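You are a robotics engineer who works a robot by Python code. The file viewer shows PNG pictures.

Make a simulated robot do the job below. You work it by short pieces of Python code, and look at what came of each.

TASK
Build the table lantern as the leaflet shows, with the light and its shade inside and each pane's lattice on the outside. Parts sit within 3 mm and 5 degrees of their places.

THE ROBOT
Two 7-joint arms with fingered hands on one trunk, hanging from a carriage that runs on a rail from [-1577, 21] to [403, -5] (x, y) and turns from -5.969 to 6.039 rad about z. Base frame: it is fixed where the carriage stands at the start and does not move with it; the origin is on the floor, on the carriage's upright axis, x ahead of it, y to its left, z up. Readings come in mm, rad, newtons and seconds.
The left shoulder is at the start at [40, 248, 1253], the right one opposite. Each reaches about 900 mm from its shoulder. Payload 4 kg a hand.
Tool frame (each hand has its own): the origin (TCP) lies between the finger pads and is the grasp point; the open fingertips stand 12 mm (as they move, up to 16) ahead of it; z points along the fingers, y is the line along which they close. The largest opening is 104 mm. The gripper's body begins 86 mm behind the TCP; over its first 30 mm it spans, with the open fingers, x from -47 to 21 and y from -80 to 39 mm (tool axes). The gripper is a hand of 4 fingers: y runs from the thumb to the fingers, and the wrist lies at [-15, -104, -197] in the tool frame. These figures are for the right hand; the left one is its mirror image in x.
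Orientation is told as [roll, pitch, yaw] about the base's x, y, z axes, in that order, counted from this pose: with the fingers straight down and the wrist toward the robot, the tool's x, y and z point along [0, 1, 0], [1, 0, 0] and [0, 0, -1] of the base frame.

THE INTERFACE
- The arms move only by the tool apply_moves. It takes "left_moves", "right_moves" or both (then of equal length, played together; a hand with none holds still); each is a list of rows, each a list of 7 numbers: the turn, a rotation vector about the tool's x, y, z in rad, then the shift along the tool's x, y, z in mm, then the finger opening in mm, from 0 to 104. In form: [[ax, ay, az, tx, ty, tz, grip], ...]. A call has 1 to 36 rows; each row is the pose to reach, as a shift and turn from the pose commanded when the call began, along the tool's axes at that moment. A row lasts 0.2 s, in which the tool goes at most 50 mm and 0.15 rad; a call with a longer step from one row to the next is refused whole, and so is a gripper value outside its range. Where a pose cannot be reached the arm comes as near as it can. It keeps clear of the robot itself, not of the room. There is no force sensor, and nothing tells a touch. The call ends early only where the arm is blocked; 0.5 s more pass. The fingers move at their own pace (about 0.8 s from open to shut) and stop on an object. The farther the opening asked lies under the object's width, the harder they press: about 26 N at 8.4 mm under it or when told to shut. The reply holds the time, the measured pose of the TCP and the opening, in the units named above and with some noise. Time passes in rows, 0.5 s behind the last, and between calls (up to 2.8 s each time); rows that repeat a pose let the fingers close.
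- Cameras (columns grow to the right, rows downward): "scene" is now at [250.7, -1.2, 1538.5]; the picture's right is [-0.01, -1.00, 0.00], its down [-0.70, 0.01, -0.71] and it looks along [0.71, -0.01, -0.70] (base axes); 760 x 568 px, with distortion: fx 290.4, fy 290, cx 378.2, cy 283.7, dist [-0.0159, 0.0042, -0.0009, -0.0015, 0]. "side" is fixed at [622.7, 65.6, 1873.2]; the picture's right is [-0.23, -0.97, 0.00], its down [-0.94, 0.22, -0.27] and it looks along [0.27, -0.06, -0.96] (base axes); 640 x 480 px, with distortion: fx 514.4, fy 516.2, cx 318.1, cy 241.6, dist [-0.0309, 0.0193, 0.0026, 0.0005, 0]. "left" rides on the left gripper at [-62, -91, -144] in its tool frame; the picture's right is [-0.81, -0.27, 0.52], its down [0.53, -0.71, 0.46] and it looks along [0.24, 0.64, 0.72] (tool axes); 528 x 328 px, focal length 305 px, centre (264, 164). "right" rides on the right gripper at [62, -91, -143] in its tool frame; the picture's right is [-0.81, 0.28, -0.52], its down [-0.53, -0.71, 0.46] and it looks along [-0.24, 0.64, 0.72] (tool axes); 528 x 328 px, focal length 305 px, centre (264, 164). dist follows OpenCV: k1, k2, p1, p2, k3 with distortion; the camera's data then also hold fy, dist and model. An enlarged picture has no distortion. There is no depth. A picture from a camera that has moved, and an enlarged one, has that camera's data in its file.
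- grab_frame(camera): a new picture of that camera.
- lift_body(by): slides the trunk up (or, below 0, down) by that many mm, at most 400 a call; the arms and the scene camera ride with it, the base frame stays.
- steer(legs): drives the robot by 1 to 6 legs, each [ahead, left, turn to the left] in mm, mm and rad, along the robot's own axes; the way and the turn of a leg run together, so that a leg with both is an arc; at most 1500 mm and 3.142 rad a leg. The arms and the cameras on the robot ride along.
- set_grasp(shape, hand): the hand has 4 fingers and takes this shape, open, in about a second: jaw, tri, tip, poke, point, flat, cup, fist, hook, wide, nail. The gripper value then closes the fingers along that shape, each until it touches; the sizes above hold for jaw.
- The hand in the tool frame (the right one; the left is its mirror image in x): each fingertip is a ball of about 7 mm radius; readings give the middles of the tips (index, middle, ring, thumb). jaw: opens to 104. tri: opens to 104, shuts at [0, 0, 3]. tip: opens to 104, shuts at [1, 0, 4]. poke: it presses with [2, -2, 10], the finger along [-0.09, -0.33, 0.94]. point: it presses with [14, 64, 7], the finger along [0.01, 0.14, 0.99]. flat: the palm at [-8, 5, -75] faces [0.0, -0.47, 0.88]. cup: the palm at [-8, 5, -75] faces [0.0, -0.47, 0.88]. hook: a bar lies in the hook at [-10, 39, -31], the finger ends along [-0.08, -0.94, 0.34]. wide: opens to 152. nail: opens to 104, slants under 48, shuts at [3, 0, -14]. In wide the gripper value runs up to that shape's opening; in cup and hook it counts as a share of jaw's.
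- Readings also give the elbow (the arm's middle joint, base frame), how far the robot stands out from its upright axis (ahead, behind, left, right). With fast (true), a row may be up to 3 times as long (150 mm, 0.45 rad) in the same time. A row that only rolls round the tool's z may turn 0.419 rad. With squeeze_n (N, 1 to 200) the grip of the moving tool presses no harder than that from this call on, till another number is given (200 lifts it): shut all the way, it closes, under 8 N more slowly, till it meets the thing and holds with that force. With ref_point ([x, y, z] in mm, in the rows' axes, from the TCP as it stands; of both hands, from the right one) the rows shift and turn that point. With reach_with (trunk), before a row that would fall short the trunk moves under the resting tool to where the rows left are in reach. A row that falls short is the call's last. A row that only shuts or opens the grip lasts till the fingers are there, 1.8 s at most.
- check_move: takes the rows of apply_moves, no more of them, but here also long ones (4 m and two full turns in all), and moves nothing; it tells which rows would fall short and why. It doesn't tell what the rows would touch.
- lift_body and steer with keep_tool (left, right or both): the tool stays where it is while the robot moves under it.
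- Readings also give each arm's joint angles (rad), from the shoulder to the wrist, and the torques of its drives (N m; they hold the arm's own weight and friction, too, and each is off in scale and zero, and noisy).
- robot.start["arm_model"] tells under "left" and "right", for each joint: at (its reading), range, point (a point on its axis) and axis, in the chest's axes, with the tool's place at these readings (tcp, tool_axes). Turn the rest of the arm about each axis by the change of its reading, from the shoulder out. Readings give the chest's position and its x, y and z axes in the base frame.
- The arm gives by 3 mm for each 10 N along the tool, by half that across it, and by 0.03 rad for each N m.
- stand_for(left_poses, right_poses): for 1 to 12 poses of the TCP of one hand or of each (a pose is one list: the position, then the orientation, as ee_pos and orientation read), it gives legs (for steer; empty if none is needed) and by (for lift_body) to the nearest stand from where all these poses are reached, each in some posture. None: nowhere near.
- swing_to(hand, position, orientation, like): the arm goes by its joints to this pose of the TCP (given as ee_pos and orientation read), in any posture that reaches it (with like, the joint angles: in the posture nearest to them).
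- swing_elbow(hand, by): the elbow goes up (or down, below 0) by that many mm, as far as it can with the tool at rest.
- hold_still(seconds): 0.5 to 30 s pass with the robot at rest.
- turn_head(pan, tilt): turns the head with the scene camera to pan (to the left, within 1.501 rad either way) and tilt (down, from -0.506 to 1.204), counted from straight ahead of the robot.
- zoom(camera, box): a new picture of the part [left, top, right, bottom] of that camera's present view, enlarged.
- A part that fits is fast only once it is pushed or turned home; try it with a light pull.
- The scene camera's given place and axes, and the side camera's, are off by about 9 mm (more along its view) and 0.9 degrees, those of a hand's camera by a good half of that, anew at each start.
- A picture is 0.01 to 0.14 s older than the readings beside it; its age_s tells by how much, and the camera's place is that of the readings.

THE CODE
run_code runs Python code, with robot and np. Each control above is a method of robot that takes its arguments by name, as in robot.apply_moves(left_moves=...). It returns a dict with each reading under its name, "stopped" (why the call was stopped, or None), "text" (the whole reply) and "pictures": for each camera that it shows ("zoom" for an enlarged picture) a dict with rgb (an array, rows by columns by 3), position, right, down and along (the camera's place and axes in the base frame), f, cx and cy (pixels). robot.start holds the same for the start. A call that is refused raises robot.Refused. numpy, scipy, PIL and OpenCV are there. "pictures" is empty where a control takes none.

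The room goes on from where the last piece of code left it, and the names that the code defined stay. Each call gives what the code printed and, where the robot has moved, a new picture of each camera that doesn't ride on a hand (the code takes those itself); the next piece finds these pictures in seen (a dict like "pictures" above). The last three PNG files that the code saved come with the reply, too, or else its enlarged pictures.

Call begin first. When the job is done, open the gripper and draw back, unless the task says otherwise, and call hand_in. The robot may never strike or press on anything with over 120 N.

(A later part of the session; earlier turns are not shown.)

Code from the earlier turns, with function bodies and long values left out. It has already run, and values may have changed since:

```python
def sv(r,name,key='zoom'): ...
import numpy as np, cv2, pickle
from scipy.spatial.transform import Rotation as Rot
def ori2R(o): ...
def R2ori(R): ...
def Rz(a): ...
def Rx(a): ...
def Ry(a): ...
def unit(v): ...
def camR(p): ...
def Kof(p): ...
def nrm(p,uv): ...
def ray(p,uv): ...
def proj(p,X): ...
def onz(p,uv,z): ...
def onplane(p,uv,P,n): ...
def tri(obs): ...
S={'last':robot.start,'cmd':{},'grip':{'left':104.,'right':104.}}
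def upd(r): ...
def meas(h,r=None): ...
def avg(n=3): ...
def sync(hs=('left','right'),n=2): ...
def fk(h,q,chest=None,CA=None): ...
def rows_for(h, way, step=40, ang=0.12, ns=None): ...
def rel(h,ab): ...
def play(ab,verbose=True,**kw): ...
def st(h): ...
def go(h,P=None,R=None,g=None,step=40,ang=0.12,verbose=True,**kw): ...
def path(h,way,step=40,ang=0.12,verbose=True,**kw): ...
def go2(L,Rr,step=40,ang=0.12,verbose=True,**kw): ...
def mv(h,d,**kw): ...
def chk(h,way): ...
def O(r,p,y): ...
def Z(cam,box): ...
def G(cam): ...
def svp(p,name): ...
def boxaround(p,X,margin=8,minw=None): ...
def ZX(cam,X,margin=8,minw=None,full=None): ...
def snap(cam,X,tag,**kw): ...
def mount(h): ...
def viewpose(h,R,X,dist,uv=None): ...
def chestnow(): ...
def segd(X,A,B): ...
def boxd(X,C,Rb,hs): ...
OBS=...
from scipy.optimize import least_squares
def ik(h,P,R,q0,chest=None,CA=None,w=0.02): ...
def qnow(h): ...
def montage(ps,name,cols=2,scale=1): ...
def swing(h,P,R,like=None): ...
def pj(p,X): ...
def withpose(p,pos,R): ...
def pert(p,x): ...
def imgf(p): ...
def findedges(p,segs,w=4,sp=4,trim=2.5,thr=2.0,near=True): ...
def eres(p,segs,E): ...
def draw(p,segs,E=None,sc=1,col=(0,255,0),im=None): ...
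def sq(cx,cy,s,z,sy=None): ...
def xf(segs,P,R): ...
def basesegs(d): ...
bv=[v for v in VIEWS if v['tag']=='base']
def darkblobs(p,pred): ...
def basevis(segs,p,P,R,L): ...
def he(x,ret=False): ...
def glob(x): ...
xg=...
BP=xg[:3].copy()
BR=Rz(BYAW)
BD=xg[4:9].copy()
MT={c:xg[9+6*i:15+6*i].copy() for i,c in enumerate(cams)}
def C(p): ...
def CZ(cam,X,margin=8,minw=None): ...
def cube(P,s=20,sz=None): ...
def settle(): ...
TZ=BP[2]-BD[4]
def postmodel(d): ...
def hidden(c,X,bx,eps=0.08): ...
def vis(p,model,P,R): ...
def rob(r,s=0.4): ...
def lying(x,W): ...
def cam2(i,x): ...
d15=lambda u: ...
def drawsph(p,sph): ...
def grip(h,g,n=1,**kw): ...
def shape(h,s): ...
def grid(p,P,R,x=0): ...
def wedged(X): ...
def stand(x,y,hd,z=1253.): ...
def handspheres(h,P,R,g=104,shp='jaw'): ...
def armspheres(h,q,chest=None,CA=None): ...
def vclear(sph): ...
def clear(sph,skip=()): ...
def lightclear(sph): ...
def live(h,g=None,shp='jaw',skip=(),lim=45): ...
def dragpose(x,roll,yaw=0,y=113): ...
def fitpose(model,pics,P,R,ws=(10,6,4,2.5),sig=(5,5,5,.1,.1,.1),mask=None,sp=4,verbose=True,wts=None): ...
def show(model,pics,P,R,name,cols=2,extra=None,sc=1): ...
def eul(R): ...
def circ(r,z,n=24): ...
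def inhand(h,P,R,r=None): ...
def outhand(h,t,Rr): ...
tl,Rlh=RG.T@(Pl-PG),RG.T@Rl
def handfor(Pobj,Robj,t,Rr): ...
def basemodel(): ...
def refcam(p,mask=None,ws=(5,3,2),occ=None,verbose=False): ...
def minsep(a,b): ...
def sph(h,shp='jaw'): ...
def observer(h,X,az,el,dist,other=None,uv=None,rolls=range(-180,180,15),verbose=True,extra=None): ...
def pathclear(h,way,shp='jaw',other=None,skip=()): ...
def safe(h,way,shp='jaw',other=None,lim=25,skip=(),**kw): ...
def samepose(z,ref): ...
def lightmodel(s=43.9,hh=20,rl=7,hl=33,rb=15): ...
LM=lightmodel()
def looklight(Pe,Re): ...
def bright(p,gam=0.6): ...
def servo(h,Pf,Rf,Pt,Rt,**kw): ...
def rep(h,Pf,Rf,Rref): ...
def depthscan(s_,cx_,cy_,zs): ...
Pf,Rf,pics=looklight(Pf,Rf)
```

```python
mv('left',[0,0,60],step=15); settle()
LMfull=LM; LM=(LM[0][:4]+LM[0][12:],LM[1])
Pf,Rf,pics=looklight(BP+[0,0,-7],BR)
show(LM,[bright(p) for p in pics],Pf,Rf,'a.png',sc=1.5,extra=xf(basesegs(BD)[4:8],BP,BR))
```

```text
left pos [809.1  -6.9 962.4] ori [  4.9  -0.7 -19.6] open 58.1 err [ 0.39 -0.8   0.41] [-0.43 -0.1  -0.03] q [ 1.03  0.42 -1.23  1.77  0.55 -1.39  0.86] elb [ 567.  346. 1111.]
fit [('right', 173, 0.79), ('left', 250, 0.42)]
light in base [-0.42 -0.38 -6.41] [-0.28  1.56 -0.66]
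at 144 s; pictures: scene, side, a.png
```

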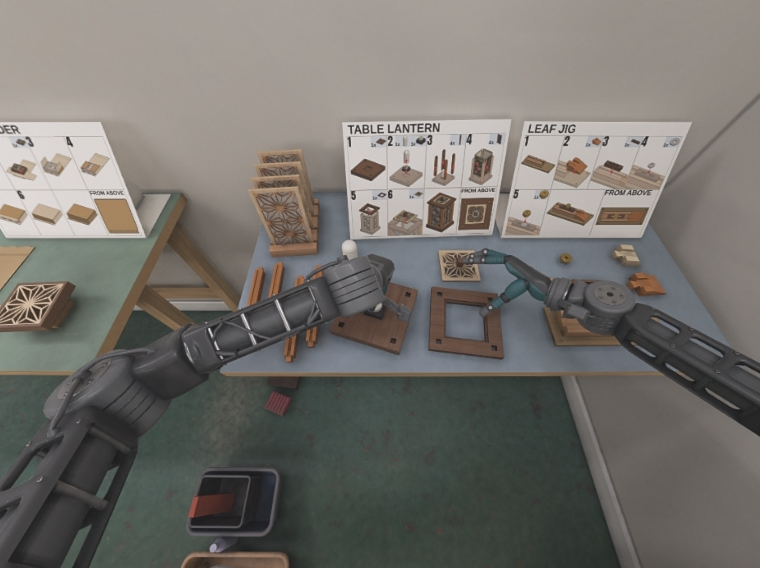

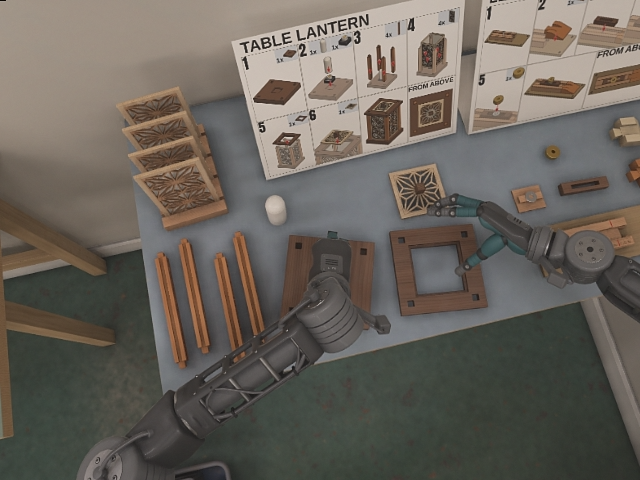

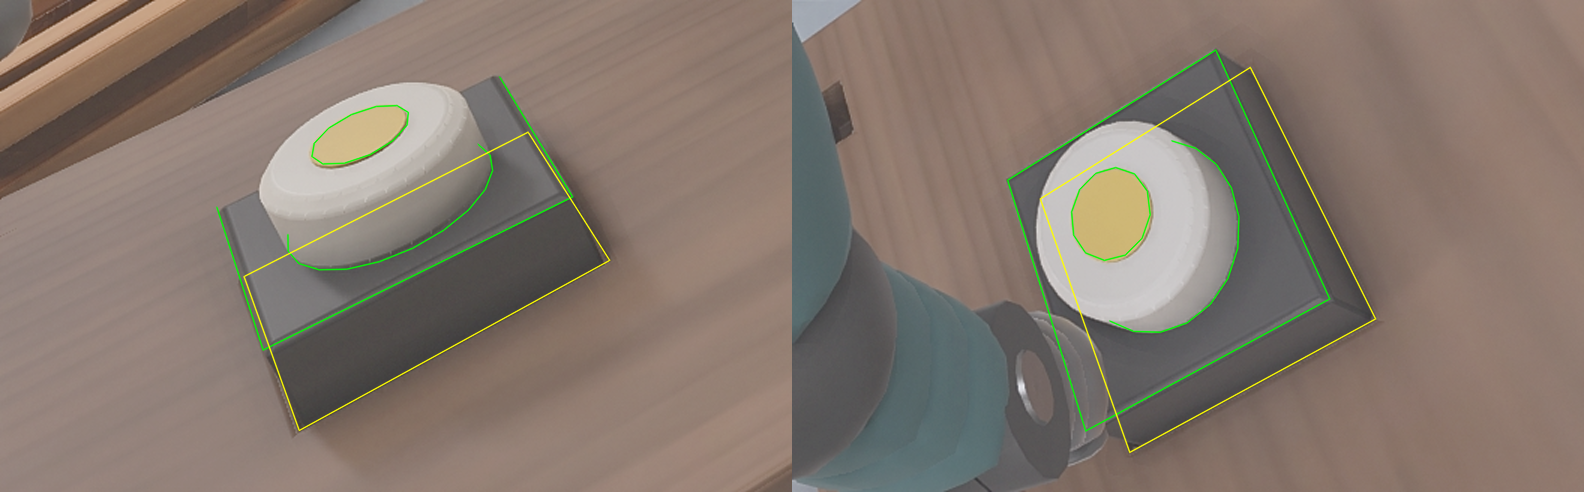

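```python
lib13=r'''
def cylsegs(p,P,a,r,z0,z1,ring=True):
    a=unit(a); c=p['position']-P; cp=c-a*np.dot(c,a); D=np.linalg.norm(cp); e1=cp/D; e2=np.cross(a,e1); th=np.arccos(r/D)
    pt=lambda t,z:P+a*z+r*(np.cos(t)*e1+np.sin(t)*e2)
    sg=[(pt(s*th,z0+1),pt(s*th,z1-1)) for s in(-1,1)]
    ts=np.linspace(-th*0.95,th*0.95,13)
    sg+=[(pt(ts[i],z0),pt(ts[i+1],z0)) for i in range(12)]
    return sg
def fitcyl(pics,P,r=19,z1=62,free=(3,3,3,.05,.05,.01),ws=(12,8,5,3),mask=None):
    x=np.zeros(6); P=np.array(P,float)
    sgf=lambda p,x:cylsegs(p,P+x[:3],[x[3],x[4],1],r+x[5],0,z1)
    for w in ws:
        Es=[findedges(p,sgf(p,x),w,trim=1.5) for p in pics]
        if mask: Es=[E[mask(p,E)] for p,E in zip(pics,Es)]
        x=least_squares(lambda x:np.concatenate([rob(eres(p,sgf(p,x),E),w/5)*0.5 for p,E in zip(pics,Es)]+[x/np.array(free)]),x,x_scale=[1,1,1,.01,.01,1],max_nfev=25).x
    print('cyl',[(p['cam'],len(E),round(float(np.median(np.abs(eres(p,sgf(p,x),E)/E[:,3]))),2)) for p,E in zip(pics,Es)])
    return P+x[:3],unit([x[3],x[4],1]),r+x[5],[draw(p,sgf(p,x)) for p in pics]
'''
open('lib13.py','w').write(lib13); exec(lib13)
OBS['light']=(BP+[0,0,13],BR,np.array([22,22,13.]))
SP=np.array([967.5,64.7,TZ])
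safe('left',[([860,70,1060],O(0,0,-15),None),([930,110,1040],O(0,0,-15),None)],'tri'); settle()
ps=[CZ(c,cube(SP+[0,0,40],22,45),margin=2) for c in ('left','scene','side','right')]
Pc,a,rr,ims=fitcyl(ps[:3],SP,free=(3,3,.01,1e-4,1e-4,2)); print(Pc,a,rr)
montage(ims+[ps[3]],'a.png')
```

```text
path {'light': 56} 0.0 every row is in reach
left pos [ 930.4  111.6 1037.6] ori [  0.    0.2 -15.4] open 58.1 err [ 0.4  1.6 -2.4] [ 0.05  0.17 -0.36] q [ 1.17  0.52 -1.04  1.45  0.85 -1.27  0.54] elb [ 573.  379. 1158.]
cyl [('left', 52, 1.42), ('scene', 64, 1.44), ('side', 66, 0.16)]
[967.78  64.01 863.56] [ 0. -0.  1.] 19.033978460541164
at 147 s; pictures: scene, side, a.png
```

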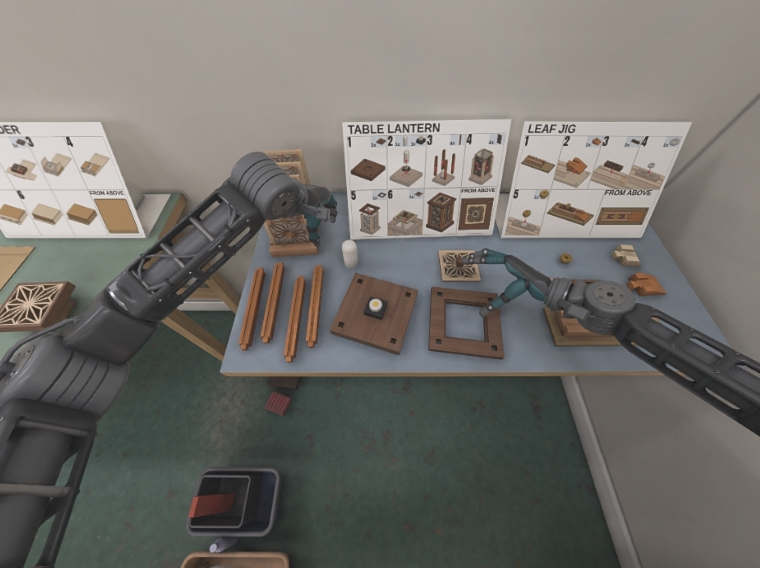

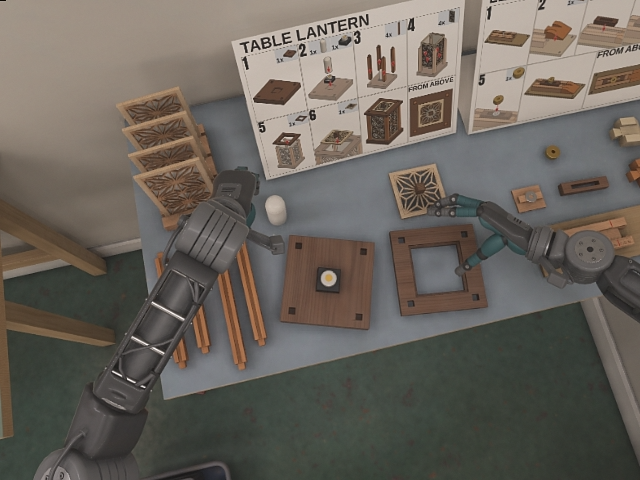

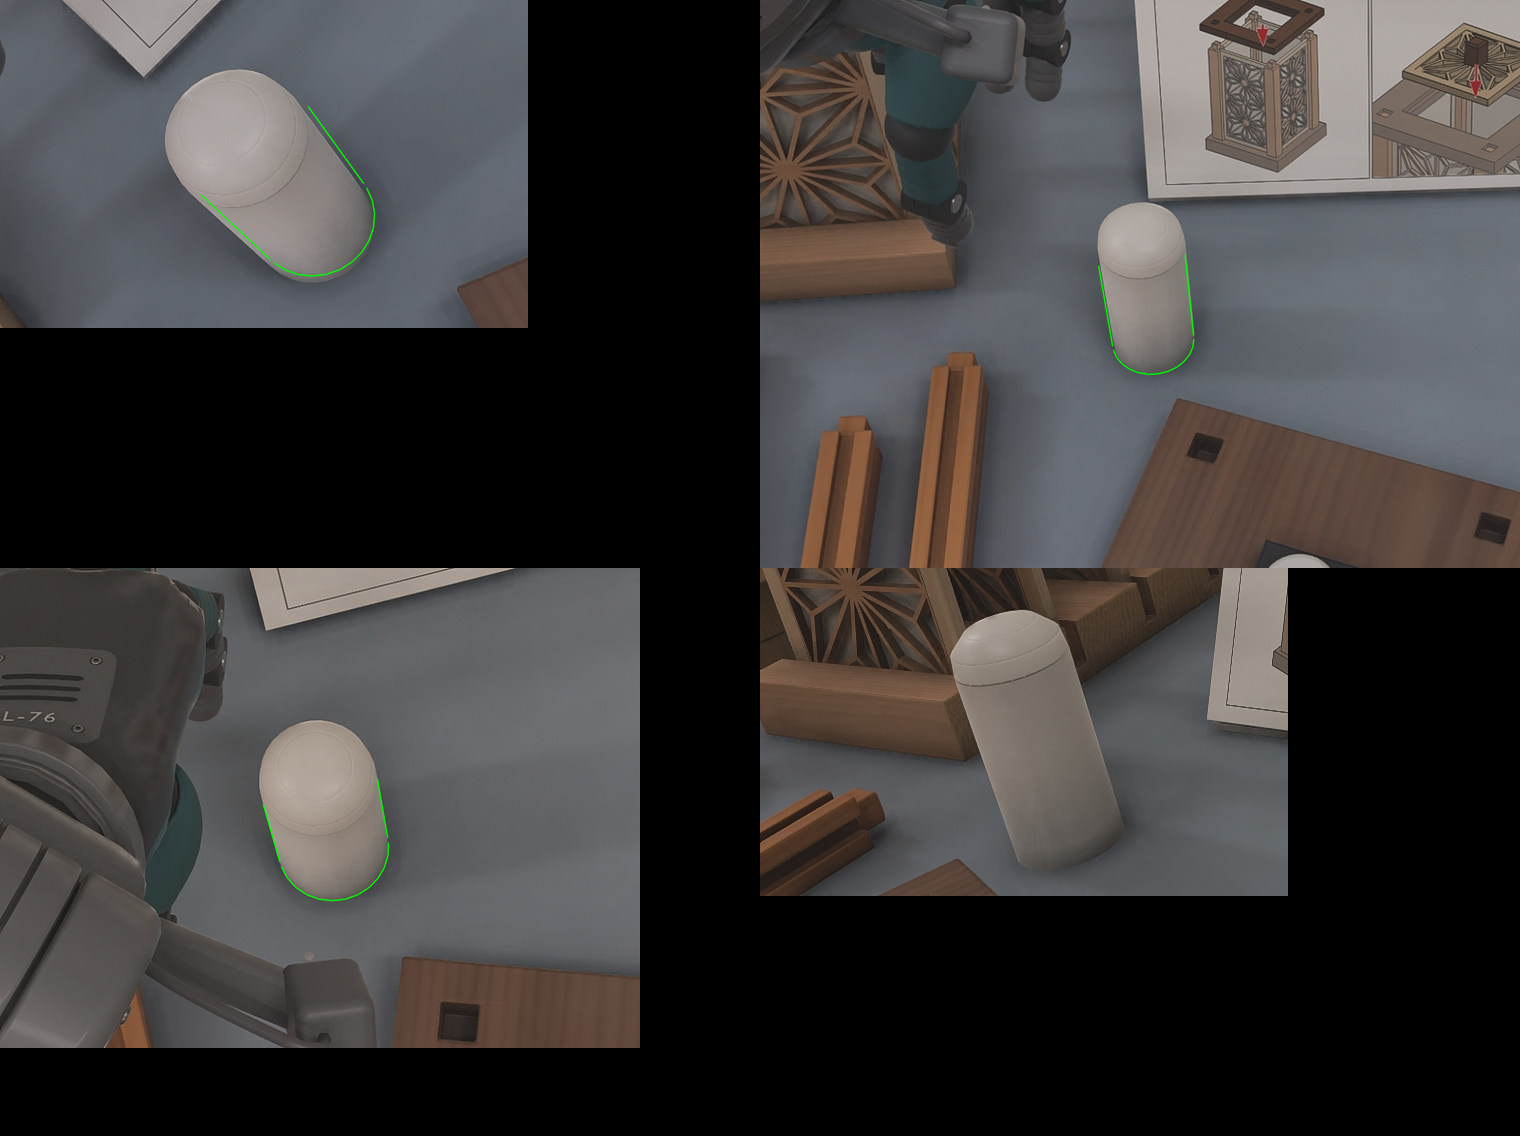

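```python
SP=np.array([967.6,64.3,TZ]); RG=O(0,0,-19); PG=SP+[0,0,56]+RG@np.array([0,1.5,0])
safe('left',[(PG+[0,0,90],RG,64),(PG+[0,0,40],RG,64)],'tri',skip=('shade',),lim=20,step=25)
safe('left',[(PG,RG,64)],'tri',skip=('shade',),lim=20,step=10); settle(); st('left')
r=grip('left',0,n=2,squeeze_n=9); print(r['left_opening'],r['left_fingertips'])
ps=[CZ(c,cube(SP+[0,0,40],22,45),margin=2) for c in ('left','right')]
mv('left',[0,0,20],step=6); mv('left',[-30,0,80],step=20); settle(); print(S['last']['left_opening'],S['last']['left_fingertips'])
ts_,_=RG.T@(SP-PG),None
Pe=outhand('left',ts_,np.eye(3))[0]
ps+=[CZ(c,cube(Pe+[0,0,40],22,45),margin=2) for c in ('left','right')]
montage(ps,'a.png',scale=1.3)
```

```text
path {'pane0': 60} 0.0 every row is in reach
left pos [969.   64.2 959.5] ori [  0.1   0.  -19. ] open 63.4 err [-0.02  0.39 -0.06] [ 0.11 -0.04  0.04] q [ 1.13  0.32 -1.09  1.13  0.81 -1.07  0.41] elb [ 590.  318. 1133.]
path {'table': 46, 'base': 33, 'posts': 58, 'leaflet': 56} 0.0 every row is in reach
left pos [967.3  64.4 918.8] ori [  0.1   0.  -19. ] open 63.4 err [-1.72  0.59 -0.76] [ 0.11 -0.04  0.04] q [ 1.1   0.31 -1.13  1.09  0.79 -0.99  0.42] elb [ 584.  314. 1124.]
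left pos [967.4  64.  919.2] ori [  0.1   0.  -19. ] open 63.4 err [-1.62  0.19 -0.36] [ 0.11 -0.04  0.04] q [ 1.1   0.31 -1.13  1.09  0.79 -0.99  0.42] elb [ 584.  314. 1124.]
31.0 [[-9.0, 21.4, 3.9], [9.2, 20.4, 4.2], [24.5, -7.1, -61.5], [0.3, -25.3, 3.2]]
left pos [968.2  64.8 938.9] ori [  0.1   0.  -19. ] open 29.7 err [-0.82  0.99 -0.66] [ 0.11 -0.04  0.04] q [ 1.11  0.32 -1.11  1.12  0.8  -1.03  0.42] elb [ 585.  314. 1130.]
left pos [ 938.5   65.  1017.2] ori [  0.1  -0.1 -19. ] open 29.7 err [-0.52  1.19 -2.36] [ 0.07 -0.15  0.04] q [ 1.17  0.41 -1.08  1.35  0.83 -1.21  0.5 ] elb [ 585.  344. 1151.]
29.7 [[-8.7, 20.5, 3.7], [9.3, 20.1, 3.7], [24.6, -5.8, -65.4], [-0.3, -26.4, 2.4]]
at 155 s; pictures: scene, side, a.png
```

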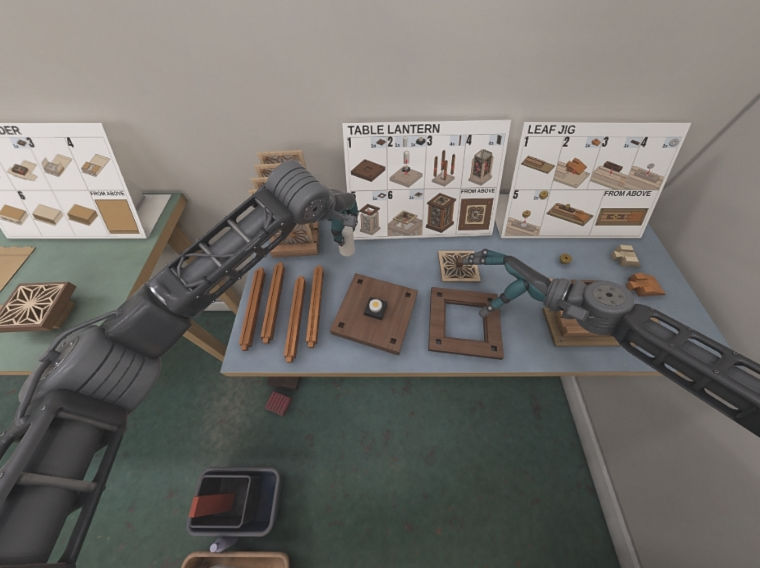

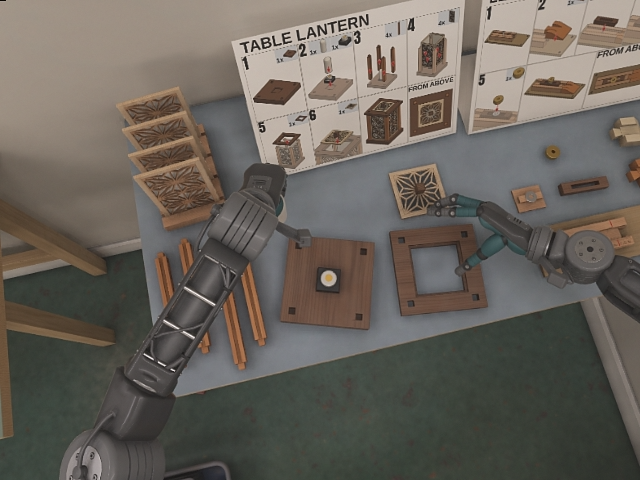

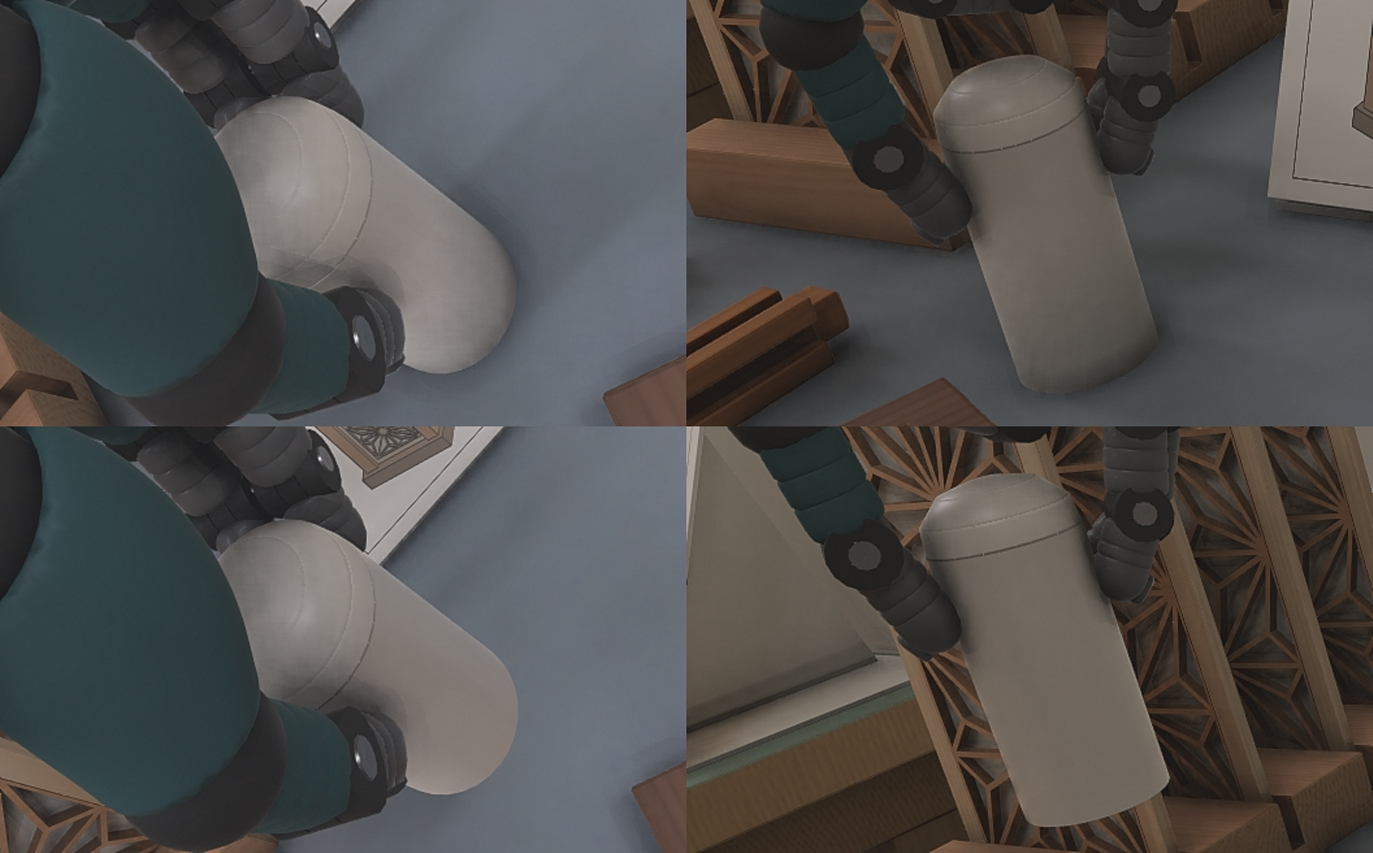

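```python
LC=BP+BR@np.array([-0.1,-0.2,0])   # axis of the boss
OBS.pop('shade')
Pt=LC+[0,0,36]; Ph=Pt-RG@(ts_+[0,-2,0])
path('left',[(Ph+[0,0,50],RG,0),(Ph,RG,0)],step=20); settle()
def lookshade(Pe):
    X=cube(BP+[0,0,20],70,30); out=[]
    for c in ('right','left'):
        ref=refcam(CZ(c,X,margin=2),verbose=True); out+=[samepose(CZ(c,cube(Pe+[0,0,15],24,40),margin=2),ref)]
    Pc,a,rr,ims=fitcyl(out,Pe,z1=42,ws=(16,10,6,4,3)); print('shade in base',BR.T@(Pc-BP),np.degrees(BR.T@a)[:2]); return Pc,a,out,ims
Pc,a,pics,ims=lookshade(Pt)
montage([draw(p,xf(circ(15,13)+circ(7,26),LC,BR),im=i,col=(255,255,0)) for p,i in zip(pics,ims)],'a.png',scale=1.5)
```

```text
left pos [810.1  -2.1 980.7] ori [  0.1   0.  -19. ] open 31.1 err [-1.1   1.01 -0.71] [ 0.11 -0.04  0.04] q [ 1.03  0.45 -1.17  1.78  0.64 -1.37  0.86] elb [ 564.  361. 1111.]
refcam right 271 [-1.61 -0.99  0.32] [ 2.79  0.76 -0.74] 0.18
refcam left 179 [ 0.44 -0.7   0.41] [1.11 0.28 0.54] 0.12
cyl [('right', 90, 0.26), ('left', 71, 0.2)]
shade in base [ 1.52  0.17 33.68] [0.13 2.08]
at 158 s; pictures: scene, side, a.png
```

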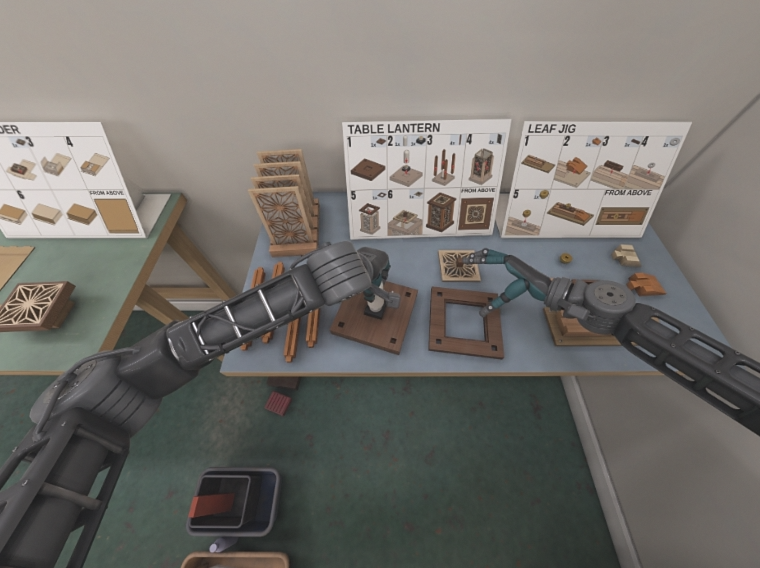

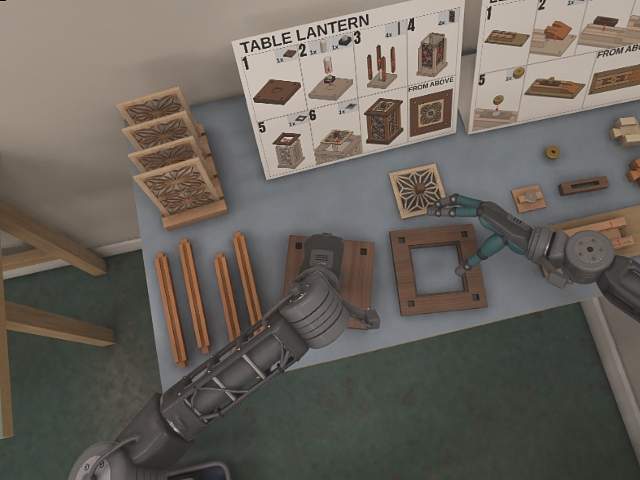

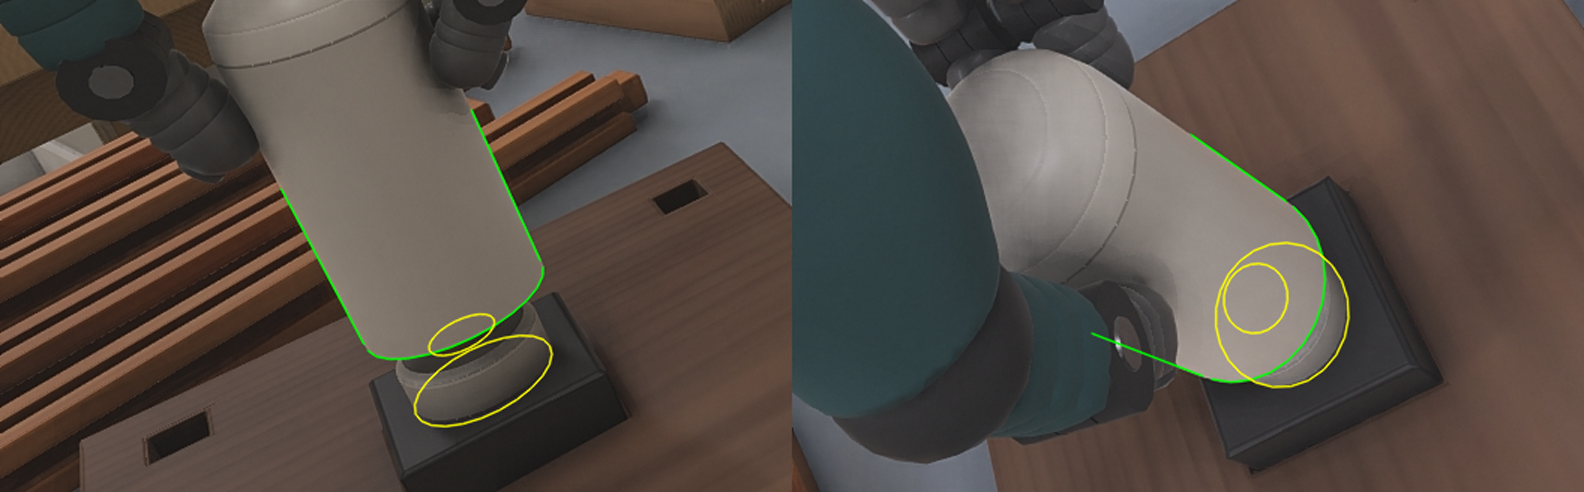

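```python
def axR(a): return Rot.align_vectors([a],[[0,0,1]])[0].as_matrix()
servo('left',Pc,axR(a),LC+[0,0,28],np.eye(3),step=3); settle()
Pc,a,pics,ims=lookshade(LC+[0,0,28])
if np.linalg.norm((Pc-LC)[:2])>0.7:
    d=LC-Pc; d[2]=0; mv('left',0.7*d); settle(); Pc,a,pics,ims=lookshade(Pc+0.7*d)
d=LC+[0,0,19]-Pc; d[:2]*=0.5
mv('left',d,step=2); settle()
Pc,a,pics,ims=lookshade(LC+[0,0,19])
montage(ims,'a.png',scale=1.5)
```

```text
left pos [808.7  -4.6 976.2] ori [  1.8  -0.1 -19. ] open 30.3 err [-0.02  0.28  0.51] [-0.28  0.13  0.04] q [ 1.03  0.44 -1.19  1.78  0.61 -1.39  0.86] elb [ 564.  351. 1111.]
refcam right 274 [-1.56 -0.98  0.28] [ 2.72  0.78 -0.71] 0.18
refcam left 181 [ 0.46 -0.4  -0.36] [0.27 0.34 0.12] 0.14
cyl [('right', 91, 0.31), ('left', 72, 0.14)]
shade in base [-0.38 -1.17 27.71] [-0.09 -0.6 ]
left pos [808.1  -3.4 975.1] ori [  1.8  -0.1 -18.9] open 30.4 err [-1.03  0.9  -0.59] [-0.26  0.18  0.09] q [ 1.03  0.44 -1.19  1.78  0.61 -1.39  0.86] elb [ 563.  356. 1112.]
refcam right 268 [-1.46 -0.99  0.32] [ 2.72  0.67 -0.83] 0.17
refcam left 179 [ 0.99 -0.77 -0.93] [ 0.99  1.44 -0.16] 0.12
cyl [('right', 91, 0.31), ('left', 72, 0.15)]
shade in base [-0.96  0.02 27.56] [ 0.23 -0.71]
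left pos [807.2  -3.3 967.3] ori [  1.9  -0.2 -19. ] open 30.4 err [-2.3   1.25  0.17] [-0.19  0.03  0.04] q [ 1.02  0.44 -1.2   1.78  0.59 -1.37  0.87] elb [ 562.  351. 1105.]
refcam right 266 [-1.56 -0.98  0.29] [ 2.72  0.68 -0.74] 0.18
refcam left 186 [ 0.82 -0.19 -0.36] [0.51 1.26 0.76] 0.13
cyl [('right', 90, 0.29), ('left', 71, 0.14)]
shade in base [-0.44 -0.6  19.56] [ 0.38 -0.77]
at 163 s; pictures: scene, side, a.png
```

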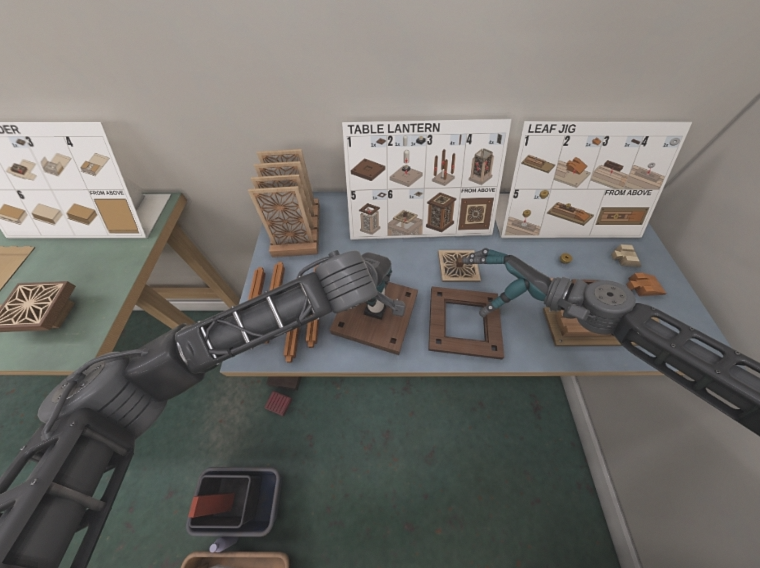

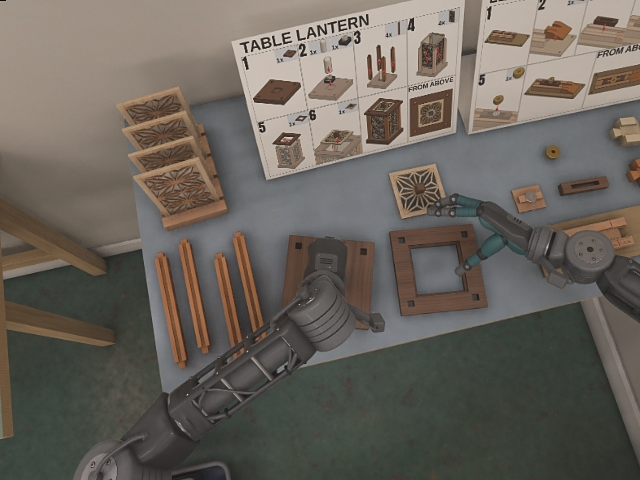

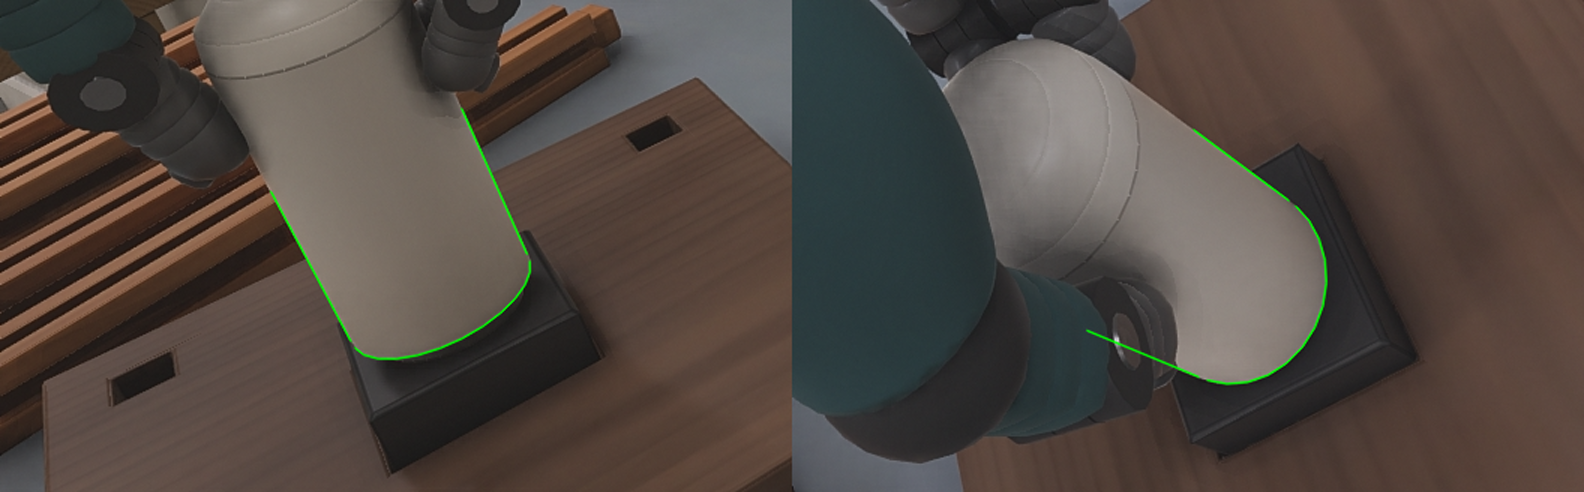

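```python
def tq(h): return np.array(S['last'][h+'_joint torques'])
def force(h,t0):
    P,R,pts,ax=fk(h,qnow(h),*chestnow()); J=np.array([np.cross(a,(P-p)/1000) for a,p in zip(ax,pts)])
    W=np.array([1,1,1,1,3,3,3.]); return -np.linalg.lstsq(J*W[:,None],(tq(h)-t0)*W,rcond=None)[0]
t0=tq('left')
for dz in (-4,-3,-2,-2):
    mv('left',[0,0,dz],step=1.5,verbose=False); print(meas('left')[0]-S['cmd']['left'][0],force('left',t0),S['last']['left_fingertips'])
Pc,a,pics,ims=lookshade(LC+[0,0,13])
montage(ims,'a.png',scale=1.5)
```

```text
[-0.8  -0.75 -0.53] [-0.37  0.18  0.64] [[-9.1, 21.2, 4.0], [8.9, 20.9, 4.0], [24.6, -5.8, -65.4], [-1.1, -25.0, 3.4]]
[ 0.5  -0.65  1.07] [-0.6   1.32  3.1 ] [[-9.8, 20.3, 4.8], [8.9, 20.9, 4.0], [24.6, -5.8, -65.4], [0.0, -25.0, 2.5]]
[0.3  0.05 2.07] [-1.49  1.64  7.3 ] [[-9.8, 20.3, 4.8], [8.9, 20.9, 4.0], [24.6, -5.8, -65.4], [0.0, -25.0, 2.5]]
[0.3  0.25 3.67] [-1.94  1.29 10.24] [[-9.8, 20.3, 4.8], [8.9, 20.9, 4.0], [24.6, -5.8, -65.4], [0.0, -25.0, 2.5]]
refcam right 263 [-1.46 -0.95  0.37] [ 2.6   0.37 -0.82] 0.15
refcam left 183 [ 0.63 -0.13 -0.18] [0.59 0.97 1.19] 0.15
cyl [('right', 89, 0.2), ('left', 73, 0.14)]
shade in base [ 0.88 -0.67 13.78] [ 0.19 -0.11]
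at 166 s; pictures: scene, side, a.png
```

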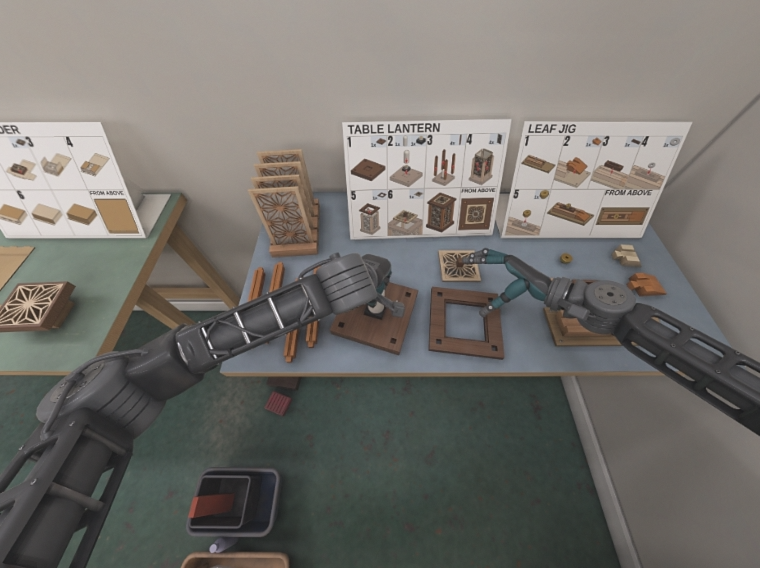

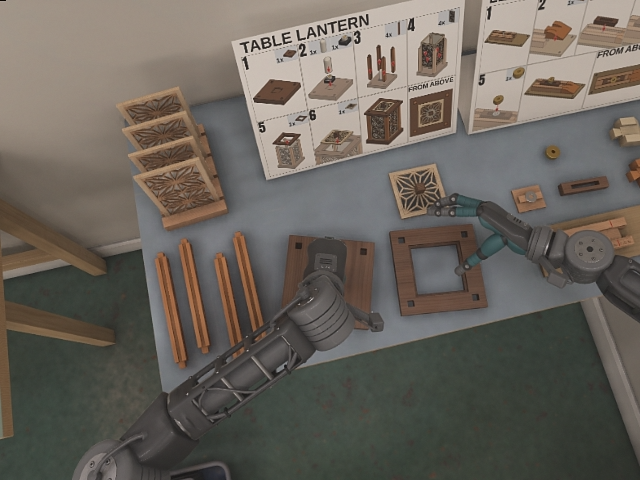

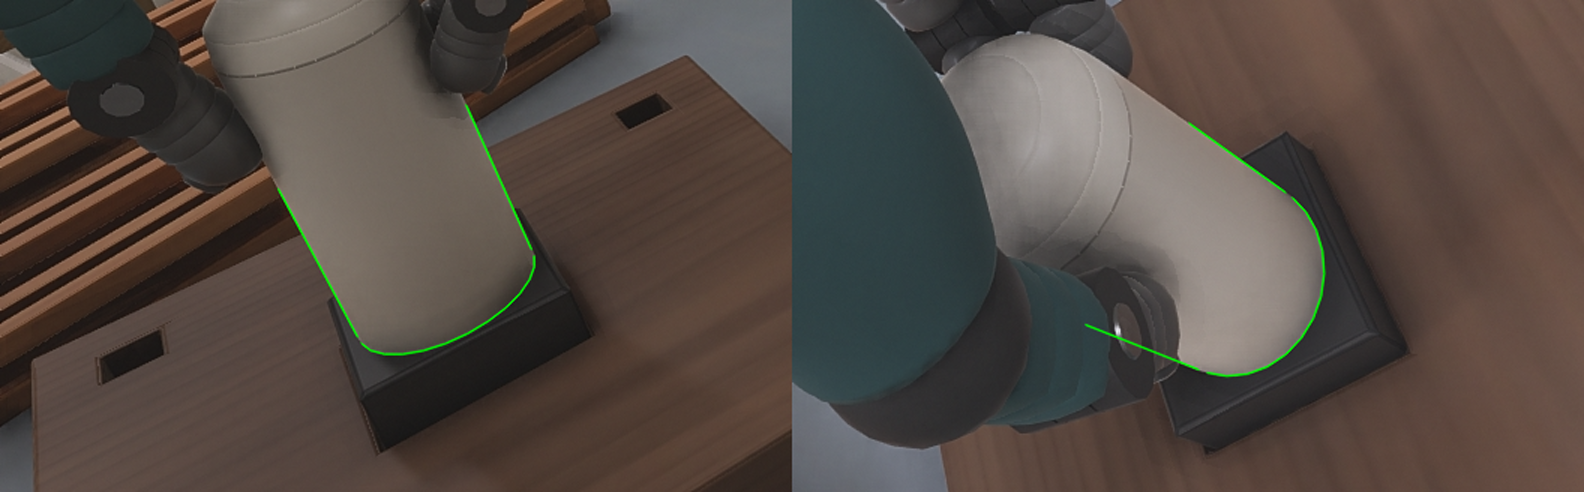

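```python
for dz in (4.5,2,2):
    mv('left',[0,0,dz],step=1.5,verbose=False); print(meas('left')[0]-S['cmd']['left'][0],force('left',t0))
Pc,a,pics,ims=lookshade(LC+[0,0,15])
montage(ims,'a.png',scale=1.5)
```

```text
[-0.4  -0.05  0.07] [0.15 0.85 2.18]
[-1.    0.75 -1.23] [-0.16  0.27 -0.17]
[-1.3  -1.25 -1.13] [ 1.06 -0.78 -1.28]
refcam right 264 [-1.58 -0.96  0.32] [ 2.69  0.76 -0.8 ] 0.16
refcam left 188 [ 0.41 -0.42  0.39] [1.11 0.51 1.08] 0.17
cyl [('right', 90, 0.25), ('left', 71, 0.13)]
shade in base [ 0.01 -0.85 15.9 ] [-0.16 -1.1 ]
at 168 s; pictures: scene, side, a.png
```

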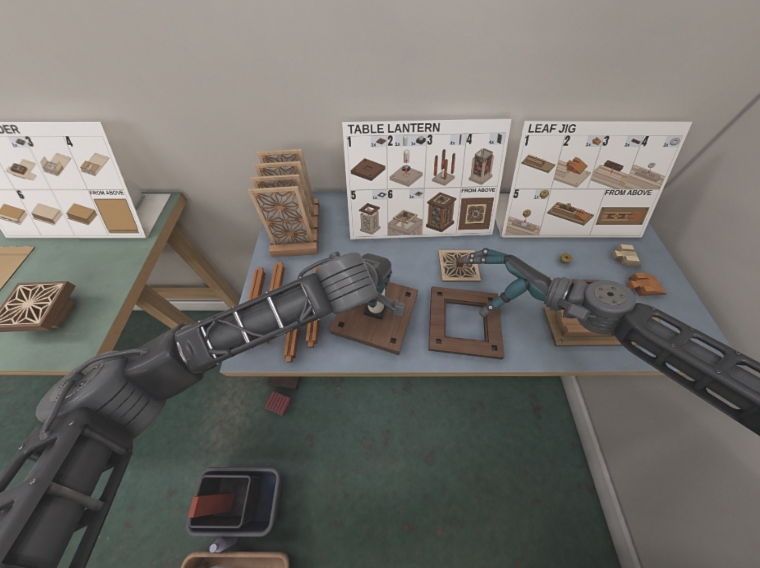

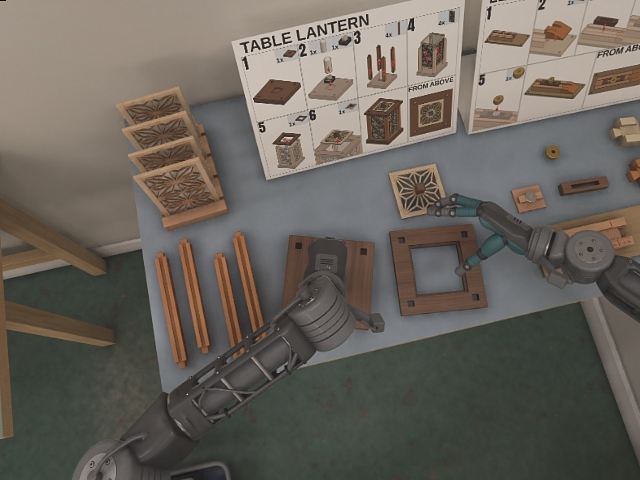

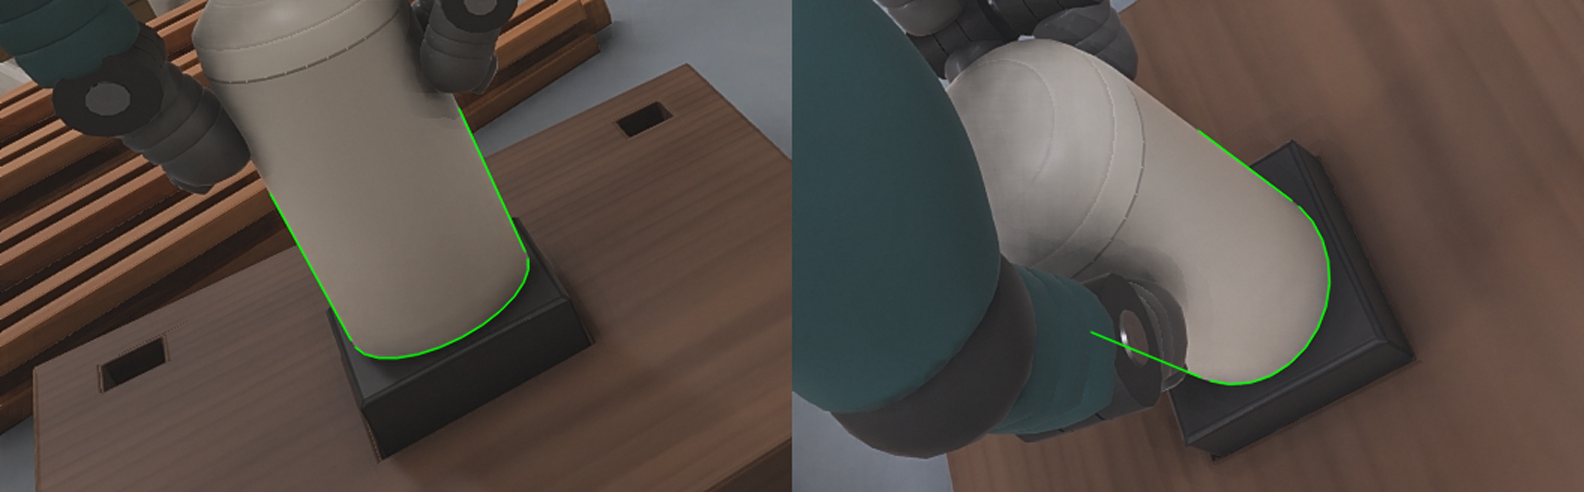

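```python
mv('left',BR@[-0.2,0.6,-5],step=1.5,verbose=False); print(force('left',t0))
grip('left',60,n=2); mv('left',[0,0,20],step=8,verbose=False); mv('left',[0,0,60],step=20); settle()
Pc,a,pics,ims=lookshade(LC+[0,0,13.6])
montage(ims,'a.png',scale=1.5)
OBS['light']=(BP+[0,0,49],BR,np.array([22,22,49.]))
```

```text
[-0.39  1.2   4.11]
left pos [ 805.8   -4.1 1039.9] ori [  1.8  -0.1 -19. ] open 60.9 err [-3.71 -0.19  0.27] [-0.28  0.13  0.04] q [ 1.12  0.42 -1.12  1.82  0.7  -1.5   0.84] elb [ 578.  348. 1134.]
refcam right 266 [-1.59 -1.07  0.34] [ 2.55  0.76 -0.71] 0.18
refcam left 217 [ 0.37 -0.44  0.4 ] [1.11 0.81 0.76] 0.12
cyl [('right', 90, 0.24), ('left', 77, 0.28)]
shade in base [-0.62 -0.98 13.72] [0.39 0.42]
at 173 s; pictures: scene, side, a.png
```

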